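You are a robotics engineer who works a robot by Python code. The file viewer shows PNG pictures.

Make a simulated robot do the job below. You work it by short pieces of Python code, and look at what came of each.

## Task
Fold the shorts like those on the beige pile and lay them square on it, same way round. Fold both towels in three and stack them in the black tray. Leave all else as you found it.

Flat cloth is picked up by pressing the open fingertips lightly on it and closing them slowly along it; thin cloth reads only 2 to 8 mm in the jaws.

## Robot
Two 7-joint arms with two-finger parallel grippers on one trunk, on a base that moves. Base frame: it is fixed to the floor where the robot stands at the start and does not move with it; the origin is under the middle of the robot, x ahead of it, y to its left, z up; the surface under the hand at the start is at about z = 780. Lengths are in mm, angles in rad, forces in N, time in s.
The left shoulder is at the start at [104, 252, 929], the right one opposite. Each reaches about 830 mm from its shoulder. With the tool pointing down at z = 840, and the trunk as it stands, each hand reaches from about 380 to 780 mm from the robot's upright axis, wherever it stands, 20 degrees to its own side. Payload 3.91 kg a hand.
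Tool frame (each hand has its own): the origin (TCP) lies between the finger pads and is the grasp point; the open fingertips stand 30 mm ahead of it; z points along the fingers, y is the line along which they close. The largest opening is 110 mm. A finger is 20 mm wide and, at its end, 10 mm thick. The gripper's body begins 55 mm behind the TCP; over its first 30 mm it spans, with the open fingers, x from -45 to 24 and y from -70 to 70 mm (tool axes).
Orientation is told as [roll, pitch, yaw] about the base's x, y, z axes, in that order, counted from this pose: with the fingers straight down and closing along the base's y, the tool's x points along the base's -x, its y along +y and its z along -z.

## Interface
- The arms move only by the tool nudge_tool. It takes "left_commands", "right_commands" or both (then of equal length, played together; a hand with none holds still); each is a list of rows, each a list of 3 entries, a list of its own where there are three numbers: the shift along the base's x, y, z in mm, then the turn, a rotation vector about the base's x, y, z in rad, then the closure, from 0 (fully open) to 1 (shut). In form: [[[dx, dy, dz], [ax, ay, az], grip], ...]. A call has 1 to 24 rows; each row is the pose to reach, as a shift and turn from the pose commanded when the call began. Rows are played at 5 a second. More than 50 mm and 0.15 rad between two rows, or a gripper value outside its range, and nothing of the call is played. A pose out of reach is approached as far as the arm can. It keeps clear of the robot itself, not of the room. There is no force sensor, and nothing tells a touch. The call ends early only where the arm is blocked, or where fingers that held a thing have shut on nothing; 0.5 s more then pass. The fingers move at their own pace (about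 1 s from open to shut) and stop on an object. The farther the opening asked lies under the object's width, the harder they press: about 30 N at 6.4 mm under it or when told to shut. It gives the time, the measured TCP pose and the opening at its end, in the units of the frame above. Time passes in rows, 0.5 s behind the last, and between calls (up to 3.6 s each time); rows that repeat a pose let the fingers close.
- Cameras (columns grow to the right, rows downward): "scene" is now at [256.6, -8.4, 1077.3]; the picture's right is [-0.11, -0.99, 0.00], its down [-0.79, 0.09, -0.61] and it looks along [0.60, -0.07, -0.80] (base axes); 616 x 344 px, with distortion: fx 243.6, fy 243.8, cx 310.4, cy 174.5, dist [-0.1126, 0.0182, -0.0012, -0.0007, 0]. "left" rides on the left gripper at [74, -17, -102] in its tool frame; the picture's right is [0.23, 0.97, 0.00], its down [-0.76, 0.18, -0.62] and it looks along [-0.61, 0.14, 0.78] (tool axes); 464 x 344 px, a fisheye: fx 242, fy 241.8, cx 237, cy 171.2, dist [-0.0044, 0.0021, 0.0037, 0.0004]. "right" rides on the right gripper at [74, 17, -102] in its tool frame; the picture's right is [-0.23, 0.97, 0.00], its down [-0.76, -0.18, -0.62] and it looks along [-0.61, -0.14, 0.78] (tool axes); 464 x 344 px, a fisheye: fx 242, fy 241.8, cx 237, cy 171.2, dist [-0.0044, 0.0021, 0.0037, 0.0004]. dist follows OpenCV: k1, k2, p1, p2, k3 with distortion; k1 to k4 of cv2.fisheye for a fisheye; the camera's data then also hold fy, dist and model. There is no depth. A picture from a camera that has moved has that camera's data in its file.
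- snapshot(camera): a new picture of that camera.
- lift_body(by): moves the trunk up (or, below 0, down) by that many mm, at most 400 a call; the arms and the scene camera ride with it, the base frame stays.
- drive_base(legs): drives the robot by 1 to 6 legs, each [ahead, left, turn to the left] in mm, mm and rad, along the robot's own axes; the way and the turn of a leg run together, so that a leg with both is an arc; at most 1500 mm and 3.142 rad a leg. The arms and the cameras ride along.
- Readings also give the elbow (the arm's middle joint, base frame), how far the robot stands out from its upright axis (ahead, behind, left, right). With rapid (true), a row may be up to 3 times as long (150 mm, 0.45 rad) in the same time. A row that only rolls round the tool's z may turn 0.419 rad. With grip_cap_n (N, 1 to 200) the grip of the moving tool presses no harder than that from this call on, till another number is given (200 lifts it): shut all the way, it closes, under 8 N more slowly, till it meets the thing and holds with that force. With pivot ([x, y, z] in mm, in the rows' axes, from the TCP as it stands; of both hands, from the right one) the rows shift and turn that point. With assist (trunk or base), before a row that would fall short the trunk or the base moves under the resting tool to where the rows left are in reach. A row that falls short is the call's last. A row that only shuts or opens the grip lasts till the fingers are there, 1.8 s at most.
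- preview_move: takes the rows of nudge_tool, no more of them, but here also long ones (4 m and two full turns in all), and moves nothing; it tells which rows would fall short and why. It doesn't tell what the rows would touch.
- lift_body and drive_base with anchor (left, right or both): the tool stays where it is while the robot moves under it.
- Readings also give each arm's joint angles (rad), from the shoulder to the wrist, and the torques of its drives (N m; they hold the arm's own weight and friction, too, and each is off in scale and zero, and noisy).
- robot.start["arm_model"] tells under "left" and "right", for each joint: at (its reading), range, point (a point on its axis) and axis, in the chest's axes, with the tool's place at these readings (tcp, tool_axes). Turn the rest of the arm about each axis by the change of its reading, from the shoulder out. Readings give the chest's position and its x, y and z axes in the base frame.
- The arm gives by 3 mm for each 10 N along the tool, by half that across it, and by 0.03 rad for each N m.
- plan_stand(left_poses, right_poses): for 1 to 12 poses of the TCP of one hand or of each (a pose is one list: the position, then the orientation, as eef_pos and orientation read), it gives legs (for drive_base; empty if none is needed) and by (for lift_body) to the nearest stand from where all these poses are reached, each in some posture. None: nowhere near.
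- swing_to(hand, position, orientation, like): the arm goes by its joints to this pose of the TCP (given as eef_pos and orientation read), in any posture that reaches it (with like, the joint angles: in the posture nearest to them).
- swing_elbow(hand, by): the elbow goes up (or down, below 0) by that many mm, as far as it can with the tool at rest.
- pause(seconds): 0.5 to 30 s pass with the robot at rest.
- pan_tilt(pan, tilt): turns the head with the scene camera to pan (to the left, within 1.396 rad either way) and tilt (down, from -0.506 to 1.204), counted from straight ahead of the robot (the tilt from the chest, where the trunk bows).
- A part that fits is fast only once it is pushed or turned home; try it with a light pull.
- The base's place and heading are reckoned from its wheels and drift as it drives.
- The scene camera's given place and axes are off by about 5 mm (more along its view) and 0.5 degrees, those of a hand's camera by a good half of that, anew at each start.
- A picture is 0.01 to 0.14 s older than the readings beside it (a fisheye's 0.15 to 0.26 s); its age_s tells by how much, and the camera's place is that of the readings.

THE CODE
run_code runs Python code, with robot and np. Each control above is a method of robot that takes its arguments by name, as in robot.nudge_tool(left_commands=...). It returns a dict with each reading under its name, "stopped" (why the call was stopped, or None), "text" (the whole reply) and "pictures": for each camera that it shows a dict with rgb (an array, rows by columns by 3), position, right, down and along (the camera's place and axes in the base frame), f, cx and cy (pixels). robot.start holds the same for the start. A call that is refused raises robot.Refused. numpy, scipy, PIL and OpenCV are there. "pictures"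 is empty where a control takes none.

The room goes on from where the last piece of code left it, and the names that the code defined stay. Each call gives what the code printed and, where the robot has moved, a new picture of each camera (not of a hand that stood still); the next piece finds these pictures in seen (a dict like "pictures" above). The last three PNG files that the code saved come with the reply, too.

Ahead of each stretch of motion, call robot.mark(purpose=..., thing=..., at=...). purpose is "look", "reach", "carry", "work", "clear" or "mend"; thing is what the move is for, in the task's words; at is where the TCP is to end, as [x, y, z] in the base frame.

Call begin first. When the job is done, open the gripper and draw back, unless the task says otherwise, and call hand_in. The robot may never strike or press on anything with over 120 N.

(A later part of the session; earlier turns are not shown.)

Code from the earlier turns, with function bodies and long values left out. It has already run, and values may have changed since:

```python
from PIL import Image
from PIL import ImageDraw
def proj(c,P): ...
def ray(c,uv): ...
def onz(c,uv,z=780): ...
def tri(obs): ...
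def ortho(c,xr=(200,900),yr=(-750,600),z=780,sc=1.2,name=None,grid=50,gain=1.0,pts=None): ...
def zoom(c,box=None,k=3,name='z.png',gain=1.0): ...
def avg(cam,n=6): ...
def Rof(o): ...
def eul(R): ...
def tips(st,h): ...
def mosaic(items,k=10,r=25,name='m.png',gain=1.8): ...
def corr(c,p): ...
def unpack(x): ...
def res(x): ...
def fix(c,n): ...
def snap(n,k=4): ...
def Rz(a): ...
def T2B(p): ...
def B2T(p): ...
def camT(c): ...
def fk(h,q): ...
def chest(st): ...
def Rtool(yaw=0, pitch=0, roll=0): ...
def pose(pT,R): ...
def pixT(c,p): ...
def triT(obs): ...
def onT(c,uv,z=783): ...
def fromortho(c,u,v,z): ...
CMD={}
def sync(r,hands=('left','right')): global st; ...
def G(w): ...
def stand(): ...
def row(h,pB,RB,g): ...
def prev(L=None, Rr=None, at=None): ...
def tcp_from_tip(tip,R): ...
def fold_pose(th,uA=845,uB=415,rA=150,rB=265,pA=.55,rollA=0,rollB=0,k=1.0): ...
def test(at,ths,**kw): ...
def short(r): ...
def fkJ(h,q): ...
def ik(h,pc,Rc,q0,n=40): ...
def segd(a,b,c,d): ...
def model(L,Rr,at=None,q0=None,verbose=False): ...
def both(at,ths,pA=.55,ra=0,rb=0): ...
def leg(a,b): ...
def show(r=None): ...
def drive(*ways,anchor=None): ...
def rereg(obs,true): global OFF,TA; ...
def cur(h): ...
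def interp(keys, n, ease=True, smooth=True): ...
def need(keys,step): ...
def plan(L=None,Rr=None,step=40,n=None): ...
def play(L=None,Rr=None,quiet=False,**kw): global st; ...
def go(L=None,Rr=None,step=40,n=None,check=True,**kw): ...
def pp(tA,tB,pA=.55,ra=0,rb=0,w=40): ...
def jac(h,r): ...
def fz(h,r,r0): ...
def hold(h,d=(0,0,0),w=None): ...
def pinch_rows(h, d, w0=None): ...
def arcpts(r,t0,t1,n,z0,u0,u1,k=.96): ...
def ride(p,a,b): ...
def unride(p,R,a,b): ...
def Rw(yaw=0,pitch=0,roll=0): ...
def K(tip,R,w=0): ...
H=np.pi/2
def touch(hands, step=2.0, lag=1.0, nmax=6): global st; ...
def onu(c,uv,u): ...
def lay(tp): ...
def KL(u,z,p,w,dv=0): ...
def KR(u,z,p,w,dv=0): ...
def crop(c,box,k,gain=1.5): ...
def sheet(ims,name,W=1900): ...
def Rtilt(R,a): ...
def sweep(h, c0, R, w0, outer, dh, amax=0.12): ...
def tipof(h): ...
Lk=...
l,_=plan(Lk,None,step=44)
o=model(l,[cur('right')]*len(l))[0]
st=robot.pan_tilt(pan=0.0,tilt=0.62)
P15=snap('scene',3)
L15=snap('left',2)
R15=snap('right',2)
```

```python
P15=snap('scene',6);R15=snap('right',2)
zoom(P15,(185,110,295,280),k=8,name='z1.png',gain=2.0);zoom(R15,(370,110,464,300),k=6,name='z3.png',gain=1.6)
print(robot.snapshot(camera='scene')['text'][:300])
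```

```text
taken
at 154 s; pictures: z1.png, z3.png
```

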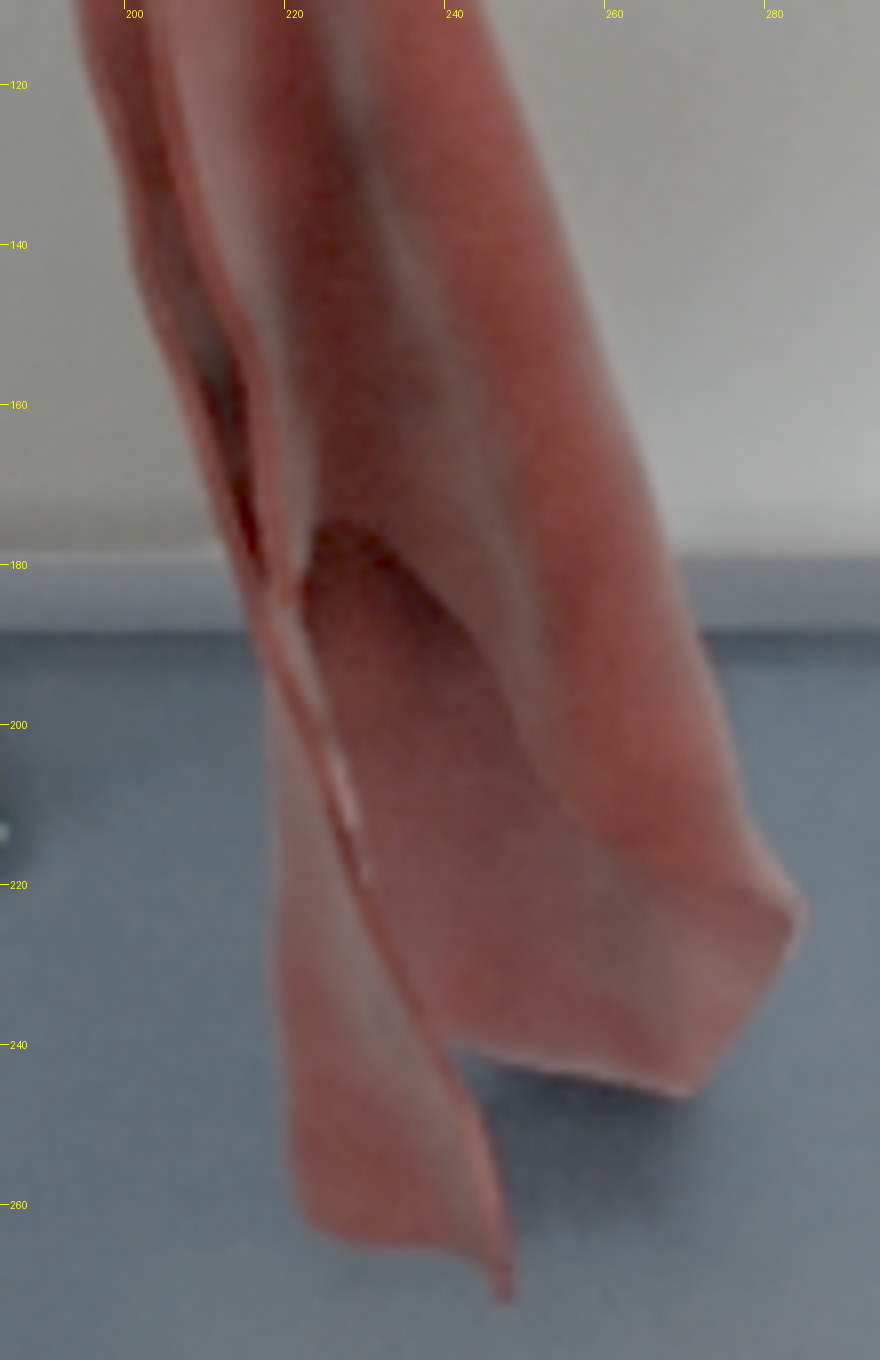

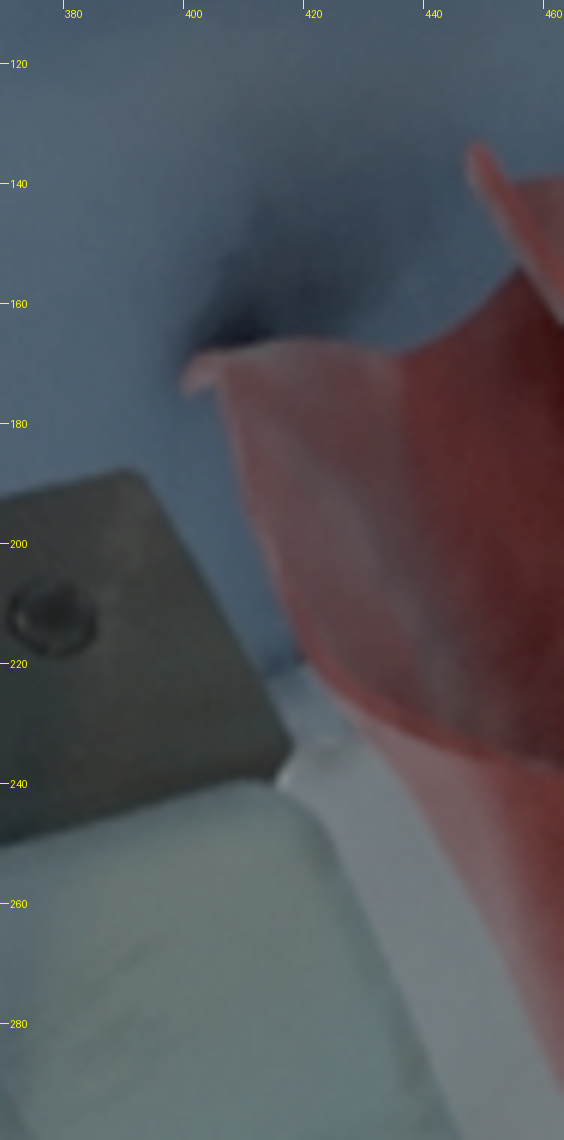

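```python
def Rzx(z,x):
    z=np.array(z,float);z/=np.linalg.norm(z);x=np.array(x,float);x-=z*(x@z);x/=np.linalg.norm(x)
    return np.stack([x,np.cross(z,x),z],1)
def Rh(az,dip=0): return Rzx([np.cos(az)*np.cos(dip),np.sin(az)*np.cos(dip),-np.sin(dip)],[0,0,1])
print('C4',triT([(P15,(248,272)),(R15,(449,133))]),'C3',triT([(P15,(271,246)),(R15,(402,171))]))
for u in (560,580,600,620): print(onu(P15,(220,186),u))
for az in (.6,.9,1.2):
  for dip in (0,.35):
    Rk=[K([500,-370,960],Rw(-1.2,.1,.4),60),K(np.array([585,-85,1015])-150*Rh(az,dip)[:,2],Rh(az,dip),60),K([585,-85,1015],Rh(az,dip),60)]
    _,r_=plan(None,Rk,n=24);o,q=model([cur('left')]*24,r_)
    print(az,dip,short(prev(None,r_)),o[-8],o[-1],q['right'].round(2))
```

```text
C4 (array([ 556.4, -104.2,  837.5]), [[0.1, -0.4], [0.1, -0.6]]) C3 (array([ 658.5, -138.8,  797.2]), [[0.7, -1.3], [0.7, -2.0]])
[ 560.   -95.1 1062.9]
[ 580.   -85.9 1047.1]
[ 600.   -76.7 1031.3]
[ 620.   -67.4 1015.6]
0.6 0 r:row 15, 16, 17, 18, 19, 20, 21, 22, 23, 24 (row 15: joint 4 at its end (1 is at the shoulder) (383, 0, 71, 189) (310, 0, 92, 189) [ 0.61 -0.37 -0.54  1.99 -2.83  0.8  -0.34]
0.6 0.35 ok (310, 0, 9, 189) (256, 0, 0, 189) [ 2.12  0.18 -1.66  1.95 -2.79  1.15  1.52]
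0.9 0 ok (365, 0, 0, 189) (267, 0, 1, 189) [ 1.1   0.05 -0.8   1.93 -2.83  0.69  0.21]
0.9 0.35 ok (318, 0, 0, 189) (256, 0, 0, 189) [ 2.03  0.32 -1.58  1.92 -2.68  0.76  1.19]
1.2 0 ok (364, 0, 0, 189) (266, 0, 0, 189) [ 2.    0.4  -1.75  1.79 -0.87 -0.28 -0.8 ]
1.2 0.35 ok (316, 0, 0, 189) (255, 0, 0, 189) [ 2.1   0.38 -1.65  1.79 -2.17  0.34  0.65]
at 154 s; pictures: scene
```

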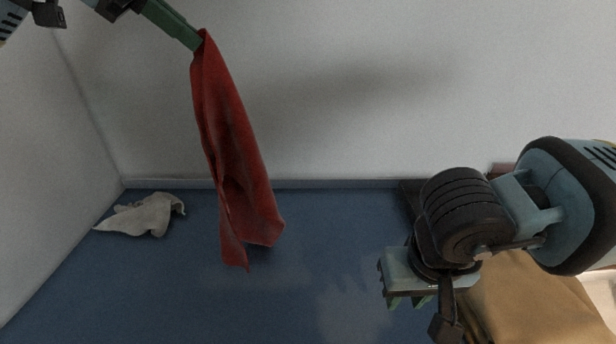

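```python
RG=Rh(.9,.4)
robot.mark(purpose="reach",thing="red towel",at=list(T2B([585,-85,1045])))
Rk=[K([490,-350,985],Rw(-1.2,.25,.45),50),K(np.array([588,-85,1045])-130*RG[:,2],RG,50)]
r=go(None,Rk,step=43)
P15=snap('scene',3);R15=snap('right',3);zoom(R15,(100,0,400,220),k=5,name='z3.png',gain=1.8)
```

```text
left T [ 620.5  -62.8 1272.1] cmd [ 621.1  -61.5 1271.9] z [ 0.3  -0.62 -0.73] w 2.7 elbow [ 395.  192. 1192.] tq [20.79, 0.51, 6.04, 1.51, 0.38, 0.86, -0.07] q [2.267, 0.593, -0.908, 1.342, 1.782, -1.628, -0.553]
right T [ 495.8 -202.  1106.8] cmd [ 496.4 -200.4 1107.3] z [ 0.57  0.72 -0.39] w 50.3 elbow [ 393. -646. 1154.] tq [15.63, 0.45, 7.91, -1.44, -0.56, -0.4, -0.06] q [2.185, 0.616, -1.459, 2.299, -2.363, 0.897, 1.127]
stand [  47.949 -220.527   -0.008] stopped None t 159.2 chest z 1126.4
at 160 s; pictures: scene, right, z3.png
```

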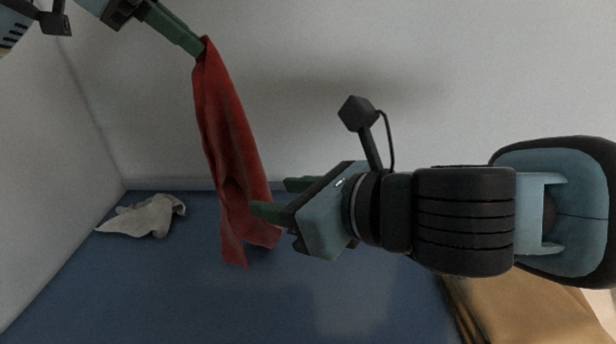

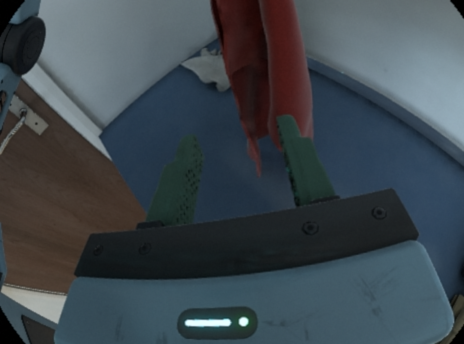

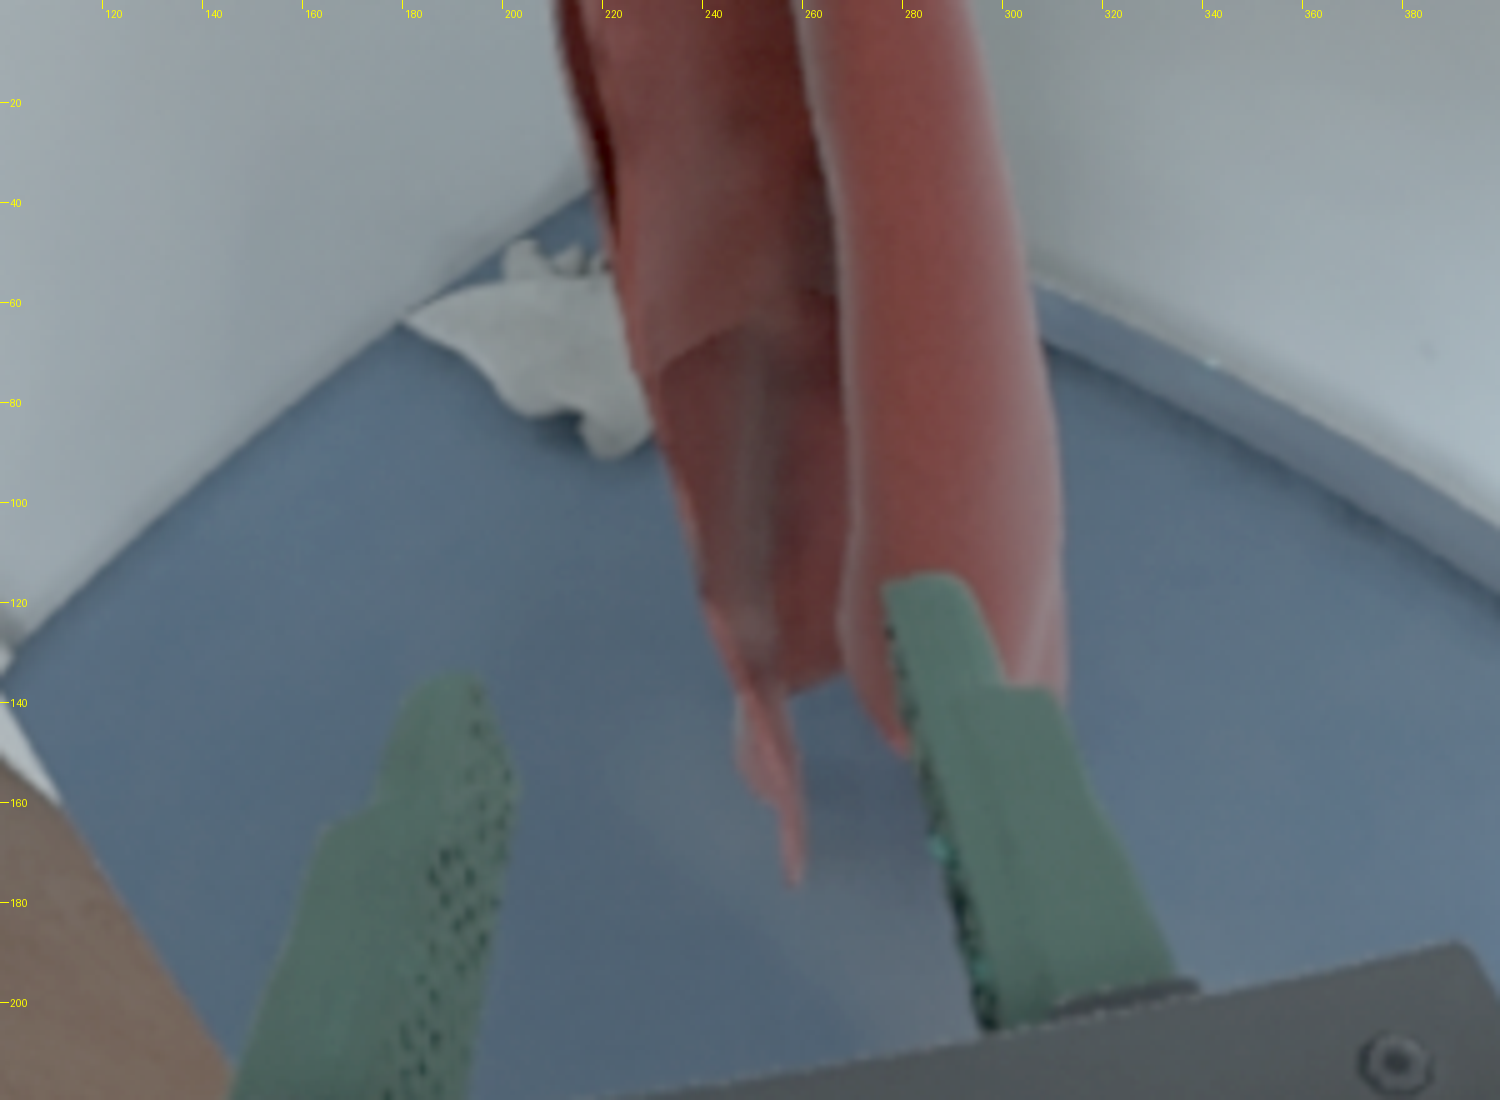

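```python
P15=snap('scene',10);R15=snap('right',8)
def ep(cA,uv,cB,t0=150,t1=700):
    d=ray(cA,uv)[0];P=cA['position']+d*np.linspace(t0,t1,200)[:,None];return proj(cB,P)[0],P
def zoom2(c,box,k,name,lines=(),gain=1.9):
    zoom(c,box,k,name,gain);I=Image.open(name);D=ImageDraw.Draw(I)
    for L in lines: D.line([((u-box[0]+.5)*k,(v-box[1]+.5)*k) for u,v in L],fill=(0,255,0),width=1)
    I.save(name)
pts=[(228,76),(223,50),(219,25),(215,3)]
zoom2(P15,(190,120,260,230),12,'z1.png',[ep(R15,p,P15,150,450)[0] for p in pts],2.2)
zoom(R15,(200,0,280,110),k=12,name='z3.png',gain=2.2)
```

```text
at 160 s; pictures: z1.png, z3.png
```

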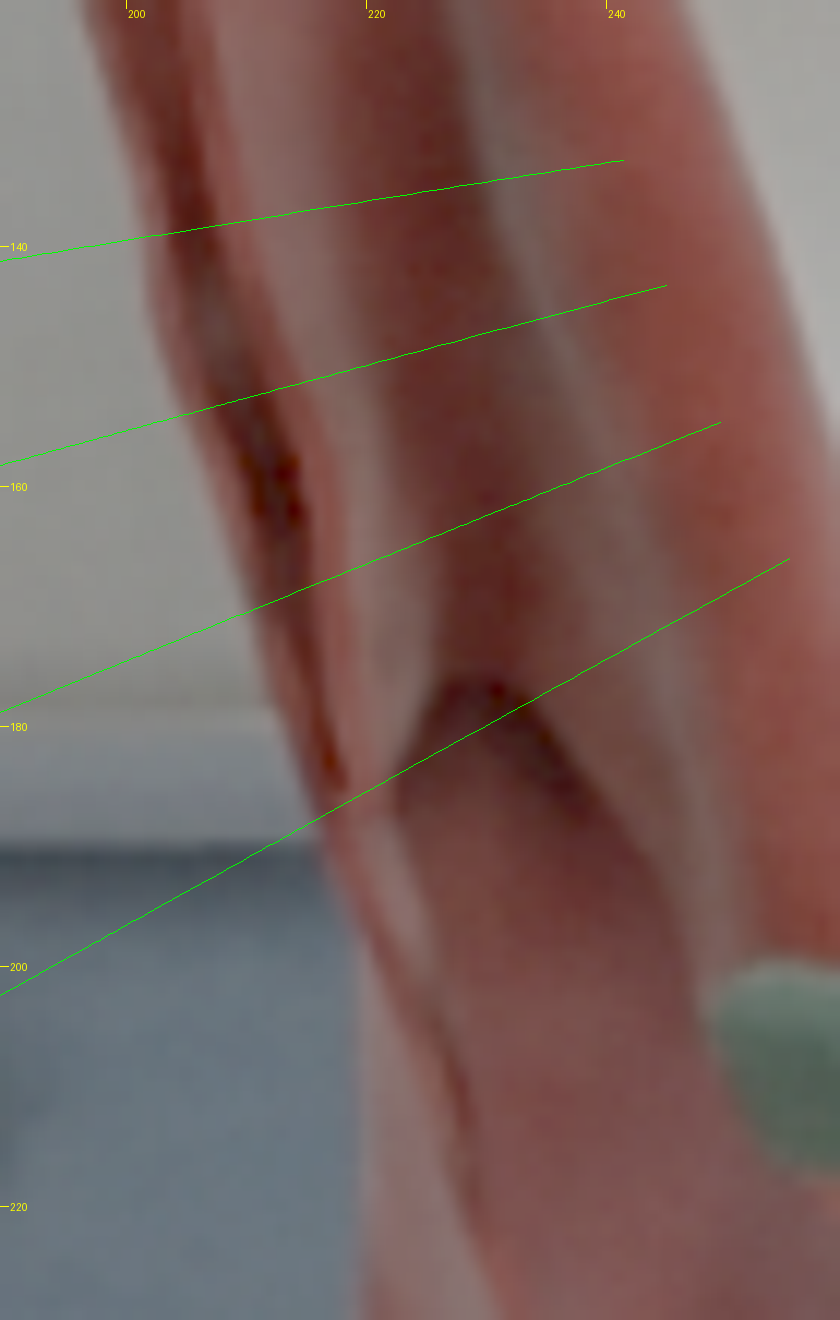

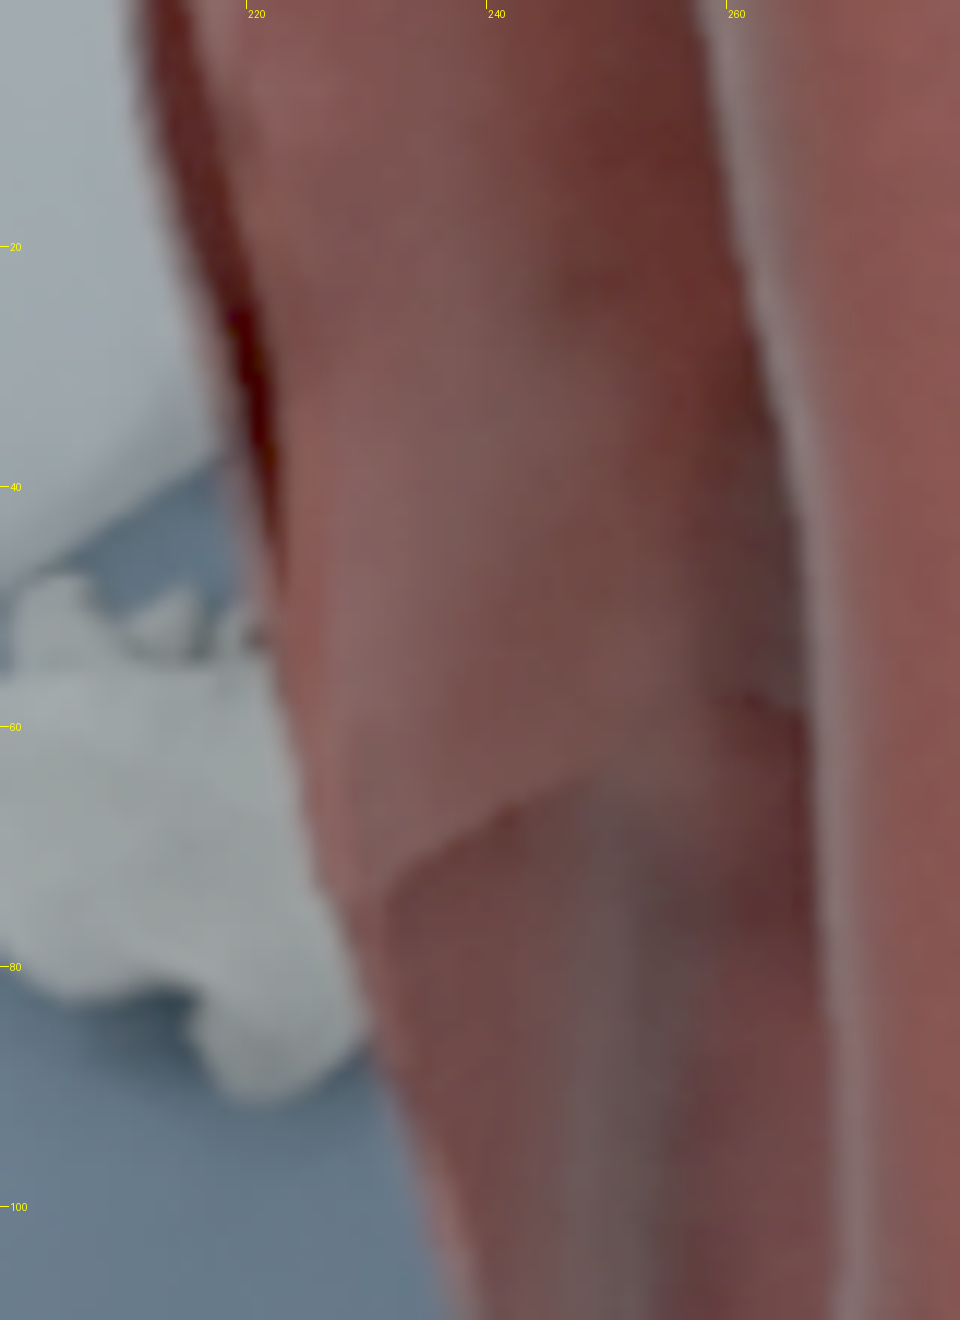

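```python
robot.mark(purpose="work",thing="red towel",at=list(T2B([630,-60,1290])))
r=go([K([640,-60,1272],Rw(0,.25,-.6))],None,step=35)
```

```text
left T [ 631.8  -45.3 1296.7] cmd [ 632.6  -43.6 1296. ] z [ 0.25 -0.54 -0.8 ] w 2.7 elbow [ 392.  168. 1235.] tq [21.05, 0.1, 5.42, 0.86, 0.44, 0.5, -0.07] q [2.417, 0.52, -1.023, 1.096, 1.824, -1.758, 0.873]
right T [ 496.  -201.9 1107.1] cmd [ 496.4 -200.4 1107.3] z [ 0.57  0.72 -0.39] w 50.3 elbow [ 393. -646. 1154.] tq [15.67, -0.12, 7.57, -1.57, -0.57, -0.33, -0.06] q [2.187, 0.616, -1.459, 2.3, -2.361, 0.897, 1.126]
stand [  47.949 -220.527   -0.008] stopped None t 163.5 chest z 1126.4
at 164 s; pictures: scene, left
```

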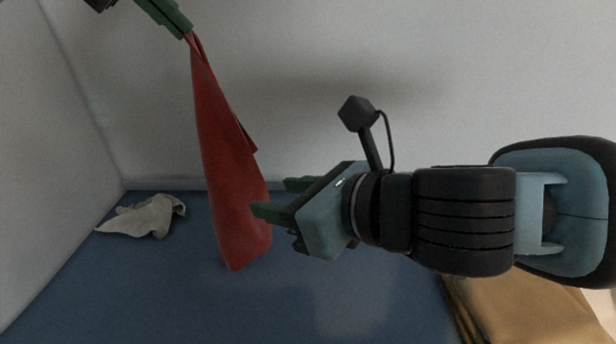

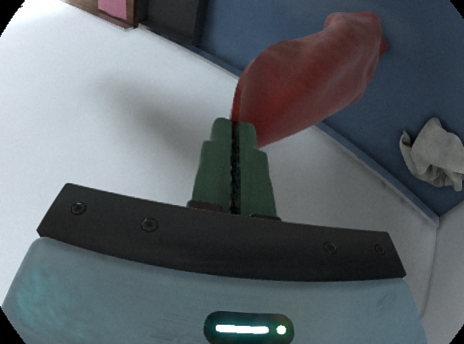

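```python
cS=snap('scene',4); cR=snap('right',4); cL=snap('left',2)
from PIL import Image
Image.fromarray(cS['rgb'].astype(np.uint8)).resize((1232,688),Image.LANCZOS).save('s.png')
Image.fromarray(cR['rgb'].astype(np.uint8)).resize((928,688),Image.LANCZOS).save('r.png')
Image.fromarray(cL['rgb'].astype(np.uint8)).resize((928,688),Image.LANCZOS).save('l.png')
print(tipof('left'),tipof('right'))
```

```text
[ 640.  -60. 1272.] [ 513.5697 -178.7939 1095.6244]
at 168 s; pictures: s.png, r.png, l.png
```

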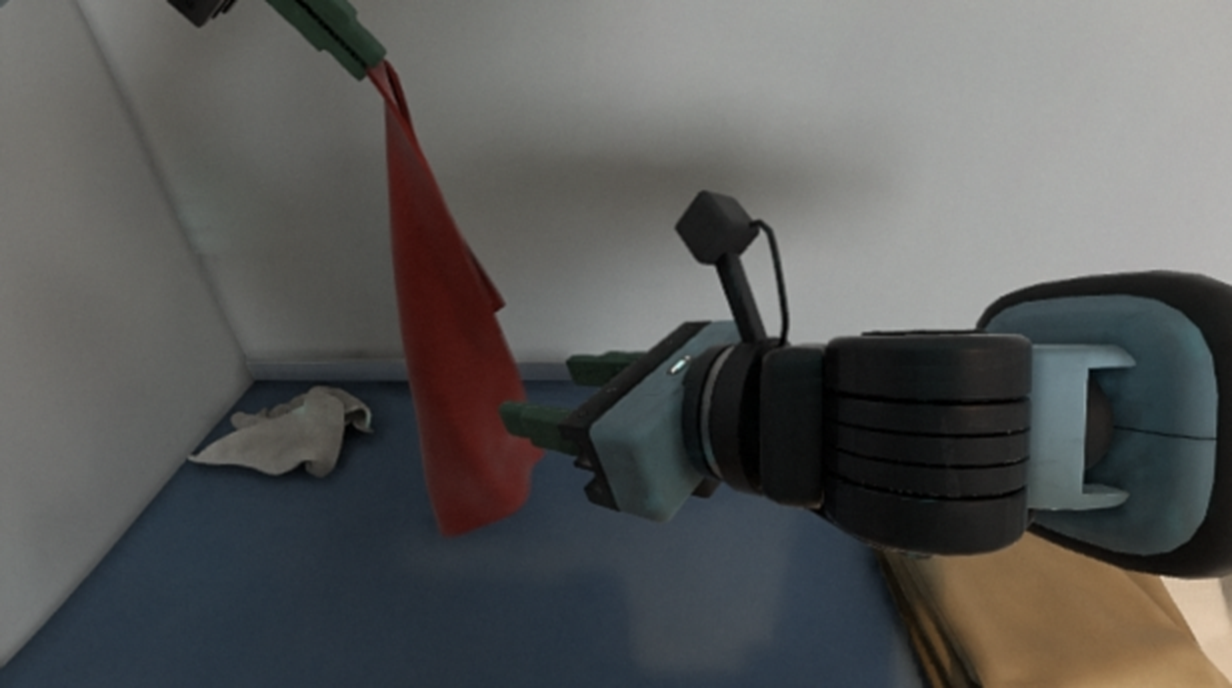

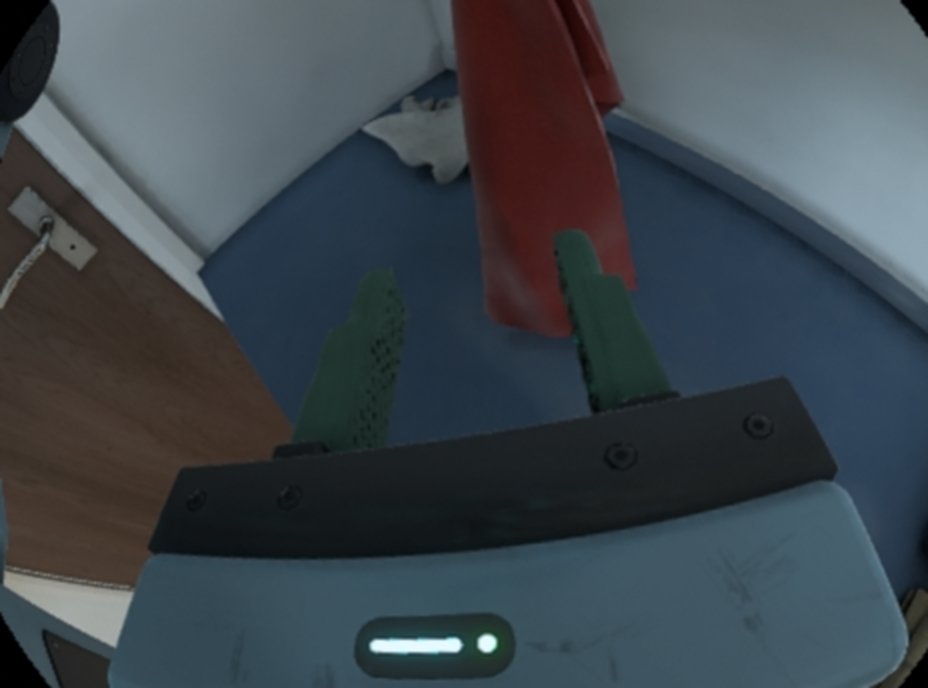

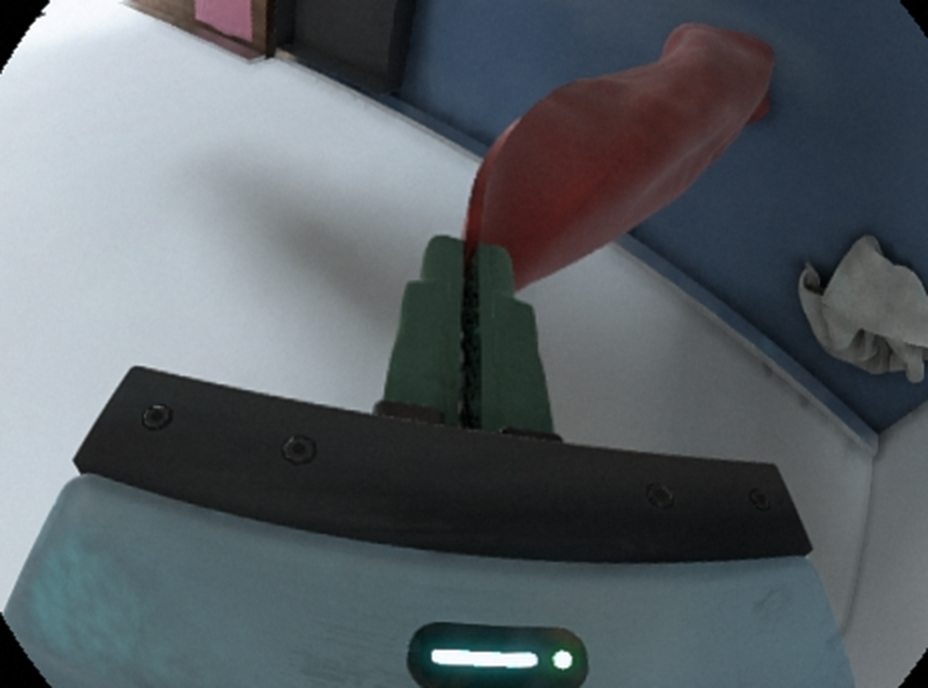

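```python
cS=snap('scene',8); cR=snap('right',8)
zoom(cS,(170,20,300,280),4,'s.png',2.0)
zoom(cR,(215,0,335,175),6,'r.png',2.0)
```

```text
at 168 s; pictures: s.png, r.png
```

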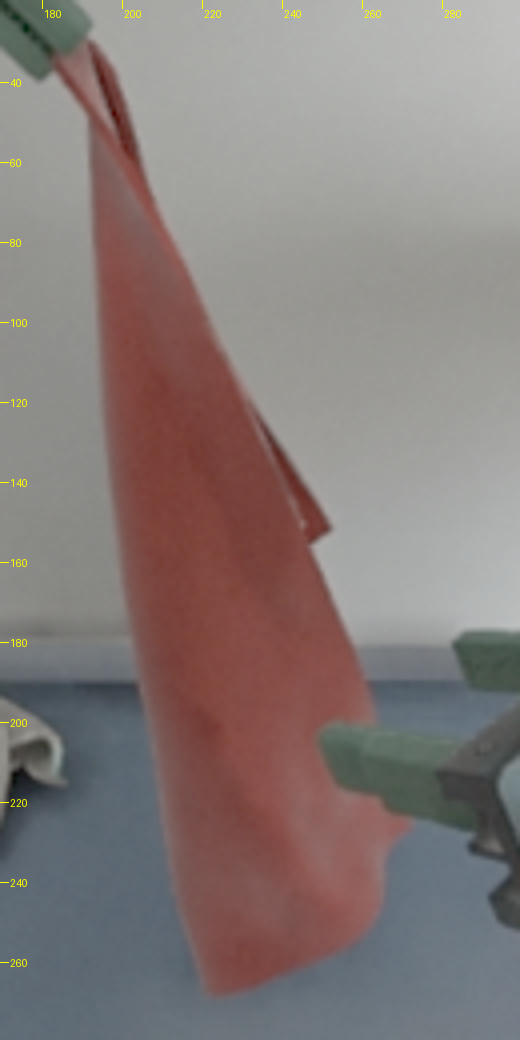

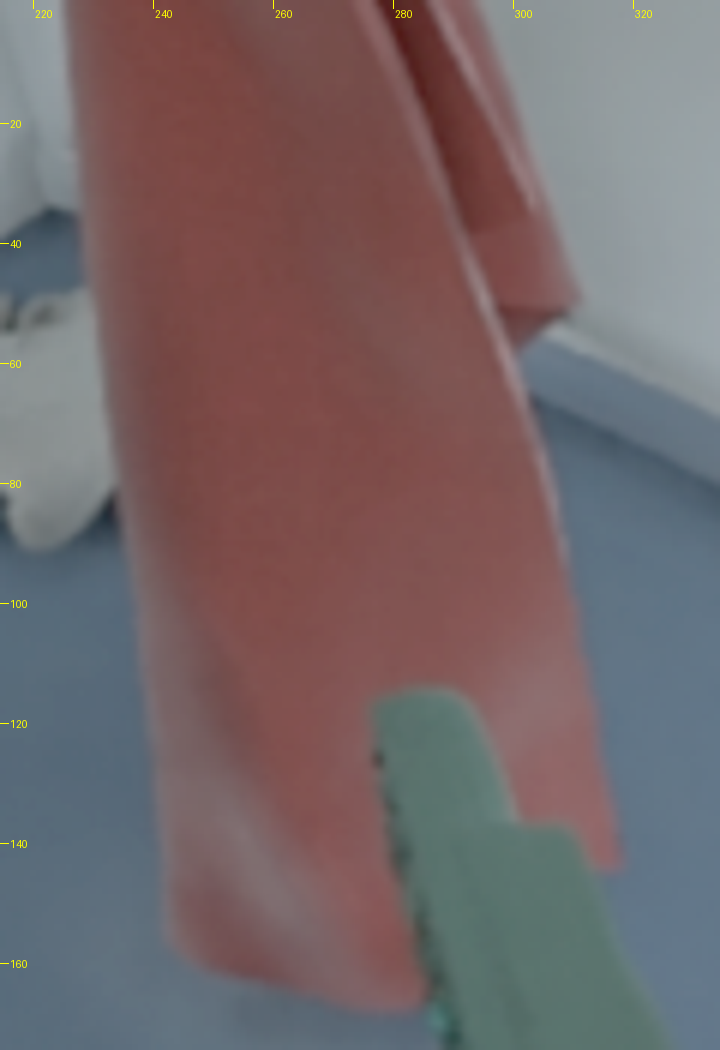

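```python
print('tip',triT([(cS,(252,151.5)),(cR,(311,49))]))
print('C4',triT([(cS,(272,226)),(cR,(318,144))]))
print('C3',triT([(cS,(223,268)),(cR,(243,157))]))
pts=[(234,122),(240,138),(245,150),(246.5,155.5),(252,151.5),(254,175),(261,192)]
lines=[ep(cS,p,cR,250,650)[0] for p in pts]
zoom2(cR,(265,0,335,100),10,'r.png',lines,2.2)
zoom(cS,(220,100,270,170),14,'s.png',2.4)
print(B2T(cS['position']),B2T(cR['position']))
```

```text
tip (array([ 668.1, -126. , 1061.7]), [[1.4, 2.6], [-0.9, -4.8]])
C4 (array([ 687.1, -137.4,  842.9]), [[-0.9, -0.7], [0.6, 1.4]])
C3 (array([587.5, -30.7, 809.4]), [[-1.1, -1.0], [0.6, 1.6]])
[ 267.1122 -228.7599 1300.5995] [ 470.4959 -262.5397 1216.5196]
at 168 s; pictures: r.png, s.png
```

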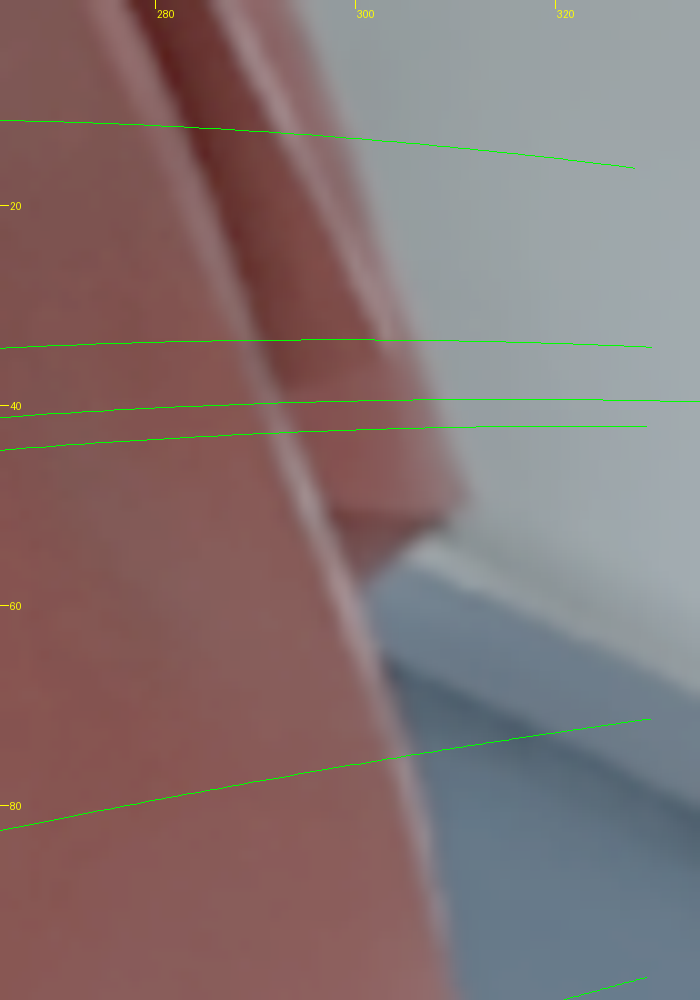

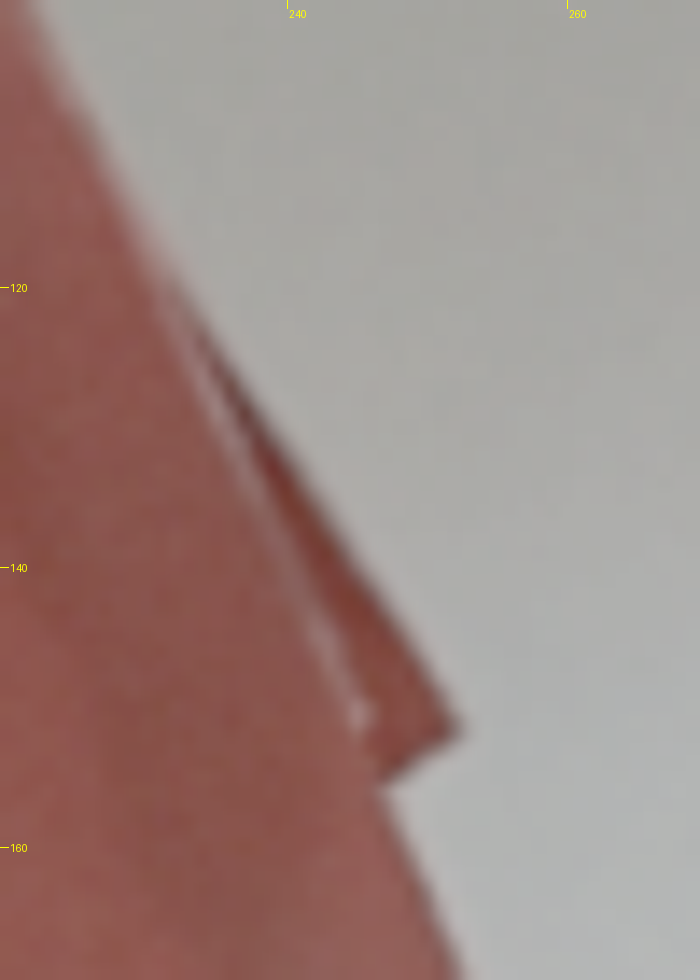

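```python
print('C2',triT([(cS,(245,150)),(cR,(303,34.5))]))
print('e4 @150',triT([(cS,(244,150)),(cR,(289.5,34))]))
print('e4 @138',triT([(cS,(238.8,138)),(cR,(280,12))]))
print('e1 @138',triT([(cS,(239.5,138)),(cR,(292,12.5))]))
print('sil @138',triT([(cS,(243.5,138)),(cR,(298.5,15))]))
print('e4 @175',triT([(cS,(254.5,175)),(cR,(304,75))]))
print('e4 @192',triT([(cS,(261,192)),(cR,(309,99))]))
print('out',triT([(cS,(252,151.5)),(cR,(307,40))]))
print('out2',triT([(cS,(252,151.5)),(cR,(293,39.5))]))
for t in (230,260,290,320):
    d=ray(cR,(311,49))[0];P=cR['position']+d*t;print(t,B2T(P).round(),proj(cS,P[None])[0].round(1))
for t in (230,260,290,320):
    d=ray(cR,(297,50.5))[0];P=cR['position']+d*t;print(t,B2T(P).round(),proj(cS,P[None])[0].round(1))
cL=snap('left',8)
zoom(cL,(215,0,400,160),5,'l.png',2.0)
for p in [(668,-126,1061),(687,-137,843),(587,-30,809),(640,-60,1272)]: print(p,pixT(cL,p))
```

```text
C2 (array([ 680.4, -107.5, 1063.2]), [[0.1, 0.3], [-0.0, -0.5]])
e4 @150 (array([ 645.5, -115.9, 1083.3]), [[0.1, 0.3], [-0.0, -0.5]])
e4 @138 (array([ 638.9, -112.4, 1111.1]), [[0.0, 0.1], [0.0, -0.2]])
e1 @138 (array([ 666. , -105.2, 1097.5]), [[-0.0, -0.0], [-0.0, 0.0]])
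sil @138 (array([ 668.3, -111.9, 1095.7]), [[0.0, 0.2], [0.0, -0.3]])
e4 @175 (array([ 657.1, -124.4, 1020.8]), [[-0.1, -0.2], [0.1, 0.4]])
e4 @192 (array([ 661.5, -130. ,  975.6]), [[-0.7, -0.9], [0.5, 1.8]])
out (array([ 663.2, -125.3, 1070. ]), [[0.1, 0.1], [-0.0, -0.3]])
out2 (array([ 627.7, -134.5, 1091.1]), [[-0.0, -0.1], [0.0, 0.1]])
230 [ 628. -155. 1088.] [[263.9 152.7]]
260 [ 648. -141. 1071.] [[258.8 155. ]]
290 [ 669. -126. 1055.] [[254.2 156.9]]
320 [ 690. -112. 1038.] [[250.2 158.7]]
230 [ 620. -145. 1087.] [[257.5 155.9]]
260 [ 639. -129. 1070.] [[251.9 158.4]]
290 [ 659. -114. 1053.] [[247.  160.6]]
320 [ 678.  -99. 1036.] [[242.6 162.6]]
(668, -126, 1061) [284.1698  54.8946]
(687, -137, 843) [321.2657  42.1996]
(587, -30, 809) [386.956   27.8782]
(640, -60, 1272) [233.6547 135.3349]
at 168 s; pictures: l.png
```

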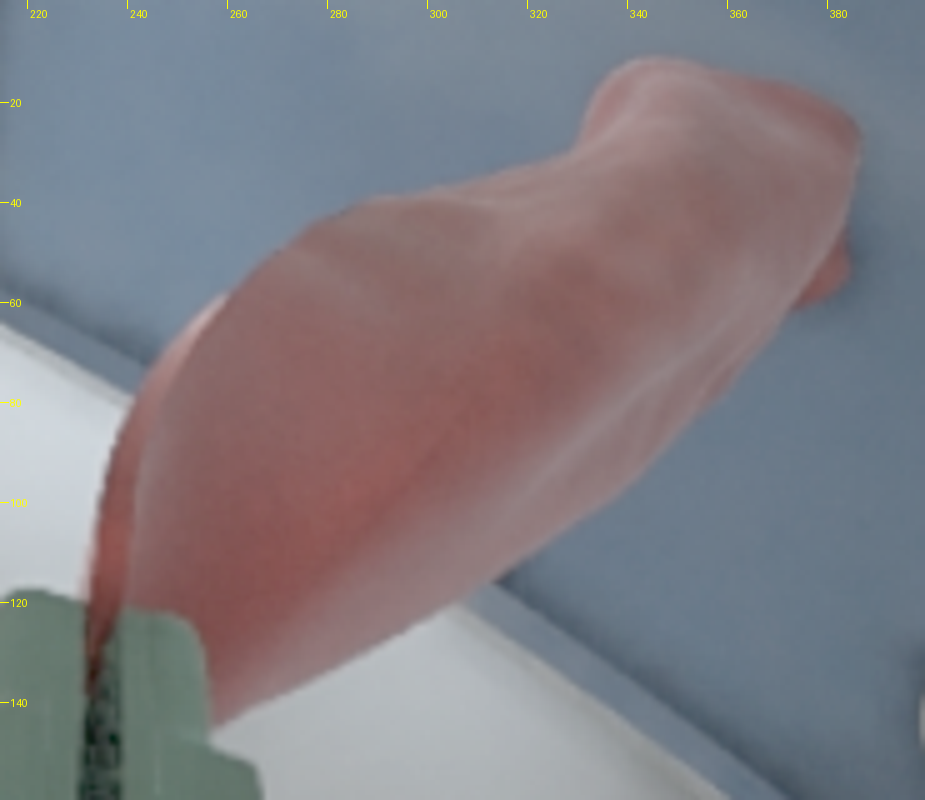

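```python
print(triT([(cS,(252,151.5)),(cL,(259,58))]))
print(triT([(cR,(311,49)),(cL,(259,58))]))
print(triT([(cS,(252,151.5)),(cR,(311,49)),(cL,(259,58))]))
print(triT([(cS,(245,150)),(cR,(303,34.5)),(cL,(259,58))]))
for p in [(680.4,-107.5,1063.2),(645.5,-115.9,1083.3),(657.1,-124.4,1020.8),(661.5,-130,975.6),(638.9,-112.4,1111),(666,-105,1097.5)]: print(p,pixT(cL,p))
print(B2T(cL['position']))
print([ (k,c.get('age_s')) for k,c in (('S',cS),('R',cR),('L',cL))])
```

```text
(array([ 669.1, -136.6, 1081.1]), [[5.8, -6.6], [11.7, -3.1]])
(array([ 667.4, -143. , 1075.8]), [[11.8, -10.0], [10.1, -6.9]])
(array([ 665.4, -136.6, 1074.7]), [[5.9, -2.7], [5.7, -10.3], [14.8, -6.3]])
(array([ 658.9, -128.5, 1088. ]), [[7.1, -5.7], [3.6, -6.3], [16.6, -5.9]])
(680.4, -107.5, 1063.2) [291.6651  68.6863]
(645.5, -115.9, 1083.3) [288.6155  47.0639]
(657.1, -124.4, 1020.8) [299.0899  44.6035]
(661.5, -130, 975.6) [305.8844  41.4935]
(638.9, -112.4, 1111) [282.7743  47.3945]
(666, -105, 1097.5) [285.7294  66.6349]
[ 537.5714  -12.347  1368.25  ]
[('S', 0.028), ('R', 0.219), ('L', 0.235)]
at 168 s; pictures: none, as the robot has not moved
```

```python
C2=triT([(cS,(252,151.5)),(cR,(303.5,35))]);print(C2)
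print('low',triT([(cS,(246.5,155.5)),(cR,(293,38.5))]))
print('e1 up',triT([(cS,(243.5,138)),(cR,(291.5,10.5))]))
print('e4',triT([(cS,(244,150)),(cR,(287.5,29.5))]))
print('e4',triT([(cS,(238.8,138)),(cR,(278.5,8))]))
C2=C2[0]
for az,dip in [(1.2,.35),(1.4,.35),(1.57,.35),(1.57,.5),(1.75,.4),(1.4,.2)]:
    R=Rh(az,dip)
    l,r=plan(None,[K(C2-R[:,2]*60,R,30),K(C2+R[:,2]*22,R,30)],40)
    o,q=model([cur('left')]*len(r),r)
    print(az,dip,short(prev(None,r)),o[-1],q['right'].round(2))
```

```text
(array([ 654.7, -127.1, 1078. ]), [[-0.4, -1.3], [0.0, 2.3]])
low (array([ 648.9, -117.3, 1072.9]), [[-0.4, -1.2], [0.1, 2.1]])
e1 up (array([ 650.3, -117.1, 1107.3]), [[-0.2, -1.0], [-0.1, 1.7]])
e4 (array([ 641.9, -116.6, 1088. ]), [[-0.3, -1.0], [0.0, 1.8]])
e4 (array([ 636. , -113.2, 1114.7]), [[-0.2, -1.1], [-0.1, 1.8]])
1.2 0.35 ok (234, 0, 0, 170) [ 2.17  0.35 -1.62  1.49 -1.28  0.35 -0.21]
1.4 0.35 ok (235, 0, 0, 170) [ 2.01  0.3  -1.39  1.33 -1.    0.63 -0.71]
1.57 0.35 ok (235, 0, 0, 170) [ 1.97  0.23 -1.29  1.14 -0.87  0.88 -0.96]
1.57 0.5 ok (232, 0, 0, 170) [ 2.06  0.2  -1.35  1.11 -0.93  0.95 -0.87]
1.75 0.4 ok (234, 0, 0, 170) [ 2.    0.11 -1.25  0.88 -0.8   1.16 -1.15]
1.4 0.2 ok (236, 0, 0, 170) [ 1.89  0.31 -1.28  1.35 -0.96  0.57 -0.83]
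at 168 s; pictures: scene
```

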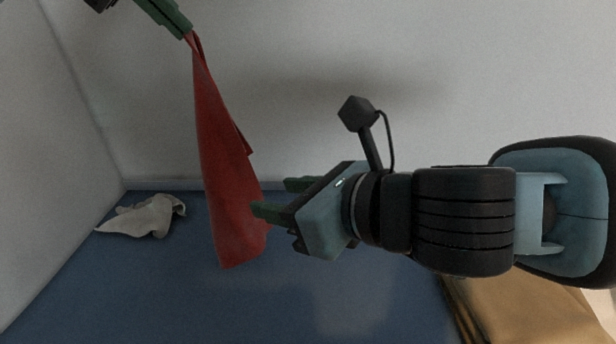

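```python
pL,RL,_=cur('left');tL=np.array([640.,-60,1272])
a=-.45
RL2=Rz(a)@RL
C2p=tL+Rz(a)@(C2-tL);print(C2p)
R=Rh(2.09+a,.4)
pre=C2p-R[:,2]*48+np.array([0,0,10])
Lk=[K(tL,RL2,0)];Rk=[K(pre,R,30)]
l,r=plan(Lk,Rk,18);print(len(l),model(l,r)[0][::2])
robot.mark(purpose='reach',thing='red towel, second corner',at=list(T2B(Rk[-1][0])))
go(Lk,Rk,step=18)
```

```text
[ 624.0504 -126.814  1078.    ]
16 [(278, 0, 1, 169), (271, 0, 0, 165), (264, 0, 0, 159), (256, 0, 0, 152), (249, 0, 0, 144), (243, 0, 0, 135), (240, 0, 0, 125), (237, 0, 0, 117)]
left T [ 640.3  -43.1 1296.9] cmd [ 640.5  -42.  1296. ] z [-0.02 -0.6  -0.8 ] w 2.7 elbow [ 406.  112. 1256.] tq [22.73, -0.38, 4.05, 2.88, 0.7, 0.32, -0.15] q [2.45, 0.34, -0.986, 0.648, 1.883, -1.99, 0.298]
right T [ 628.9 -200.  1118.2] cmd [ 629.  -198.5 1118.4] z [-0.06  0.92 -0.39] w 29.4 elbow [ 425. -580. 1111.] tq [21.52, -0.37, 8.21, 0.62, 0.7, -0.47, -0.12] q [2.007, 0.391, -1.241, 1.292, -0.85, 1.023, -0.911]
stand [  47.949 -220.527   -0.008] stopped None t 171.9 chest z 1128.9
at 172 s; pictures: scene, right, left
```

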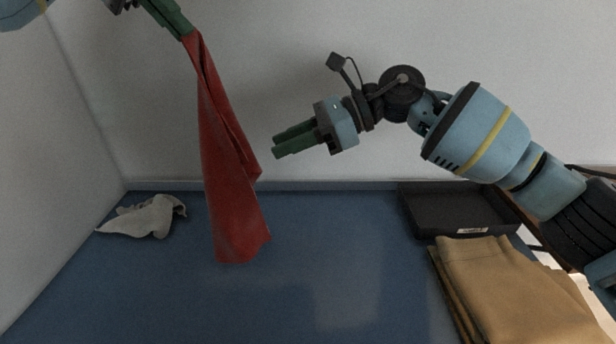

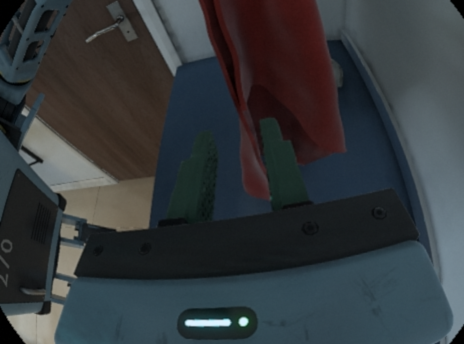

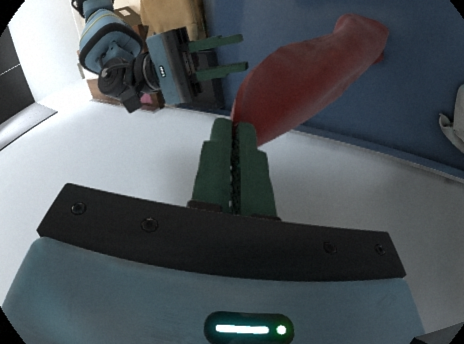

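```python
cS=snap('scene',8); cR=snap('right',8); cL=snap('left',8)
zoom(cS,(200,90,320,210),7,'s.png',2.0)
zoom(cR,(170,0,350,200),5,'r.png',2.2)
zoom(cL,(180,20,320,150),6,'l.png',2.0)
```

```text
at 172 s; pictures: s.png, r.png, l.png
```

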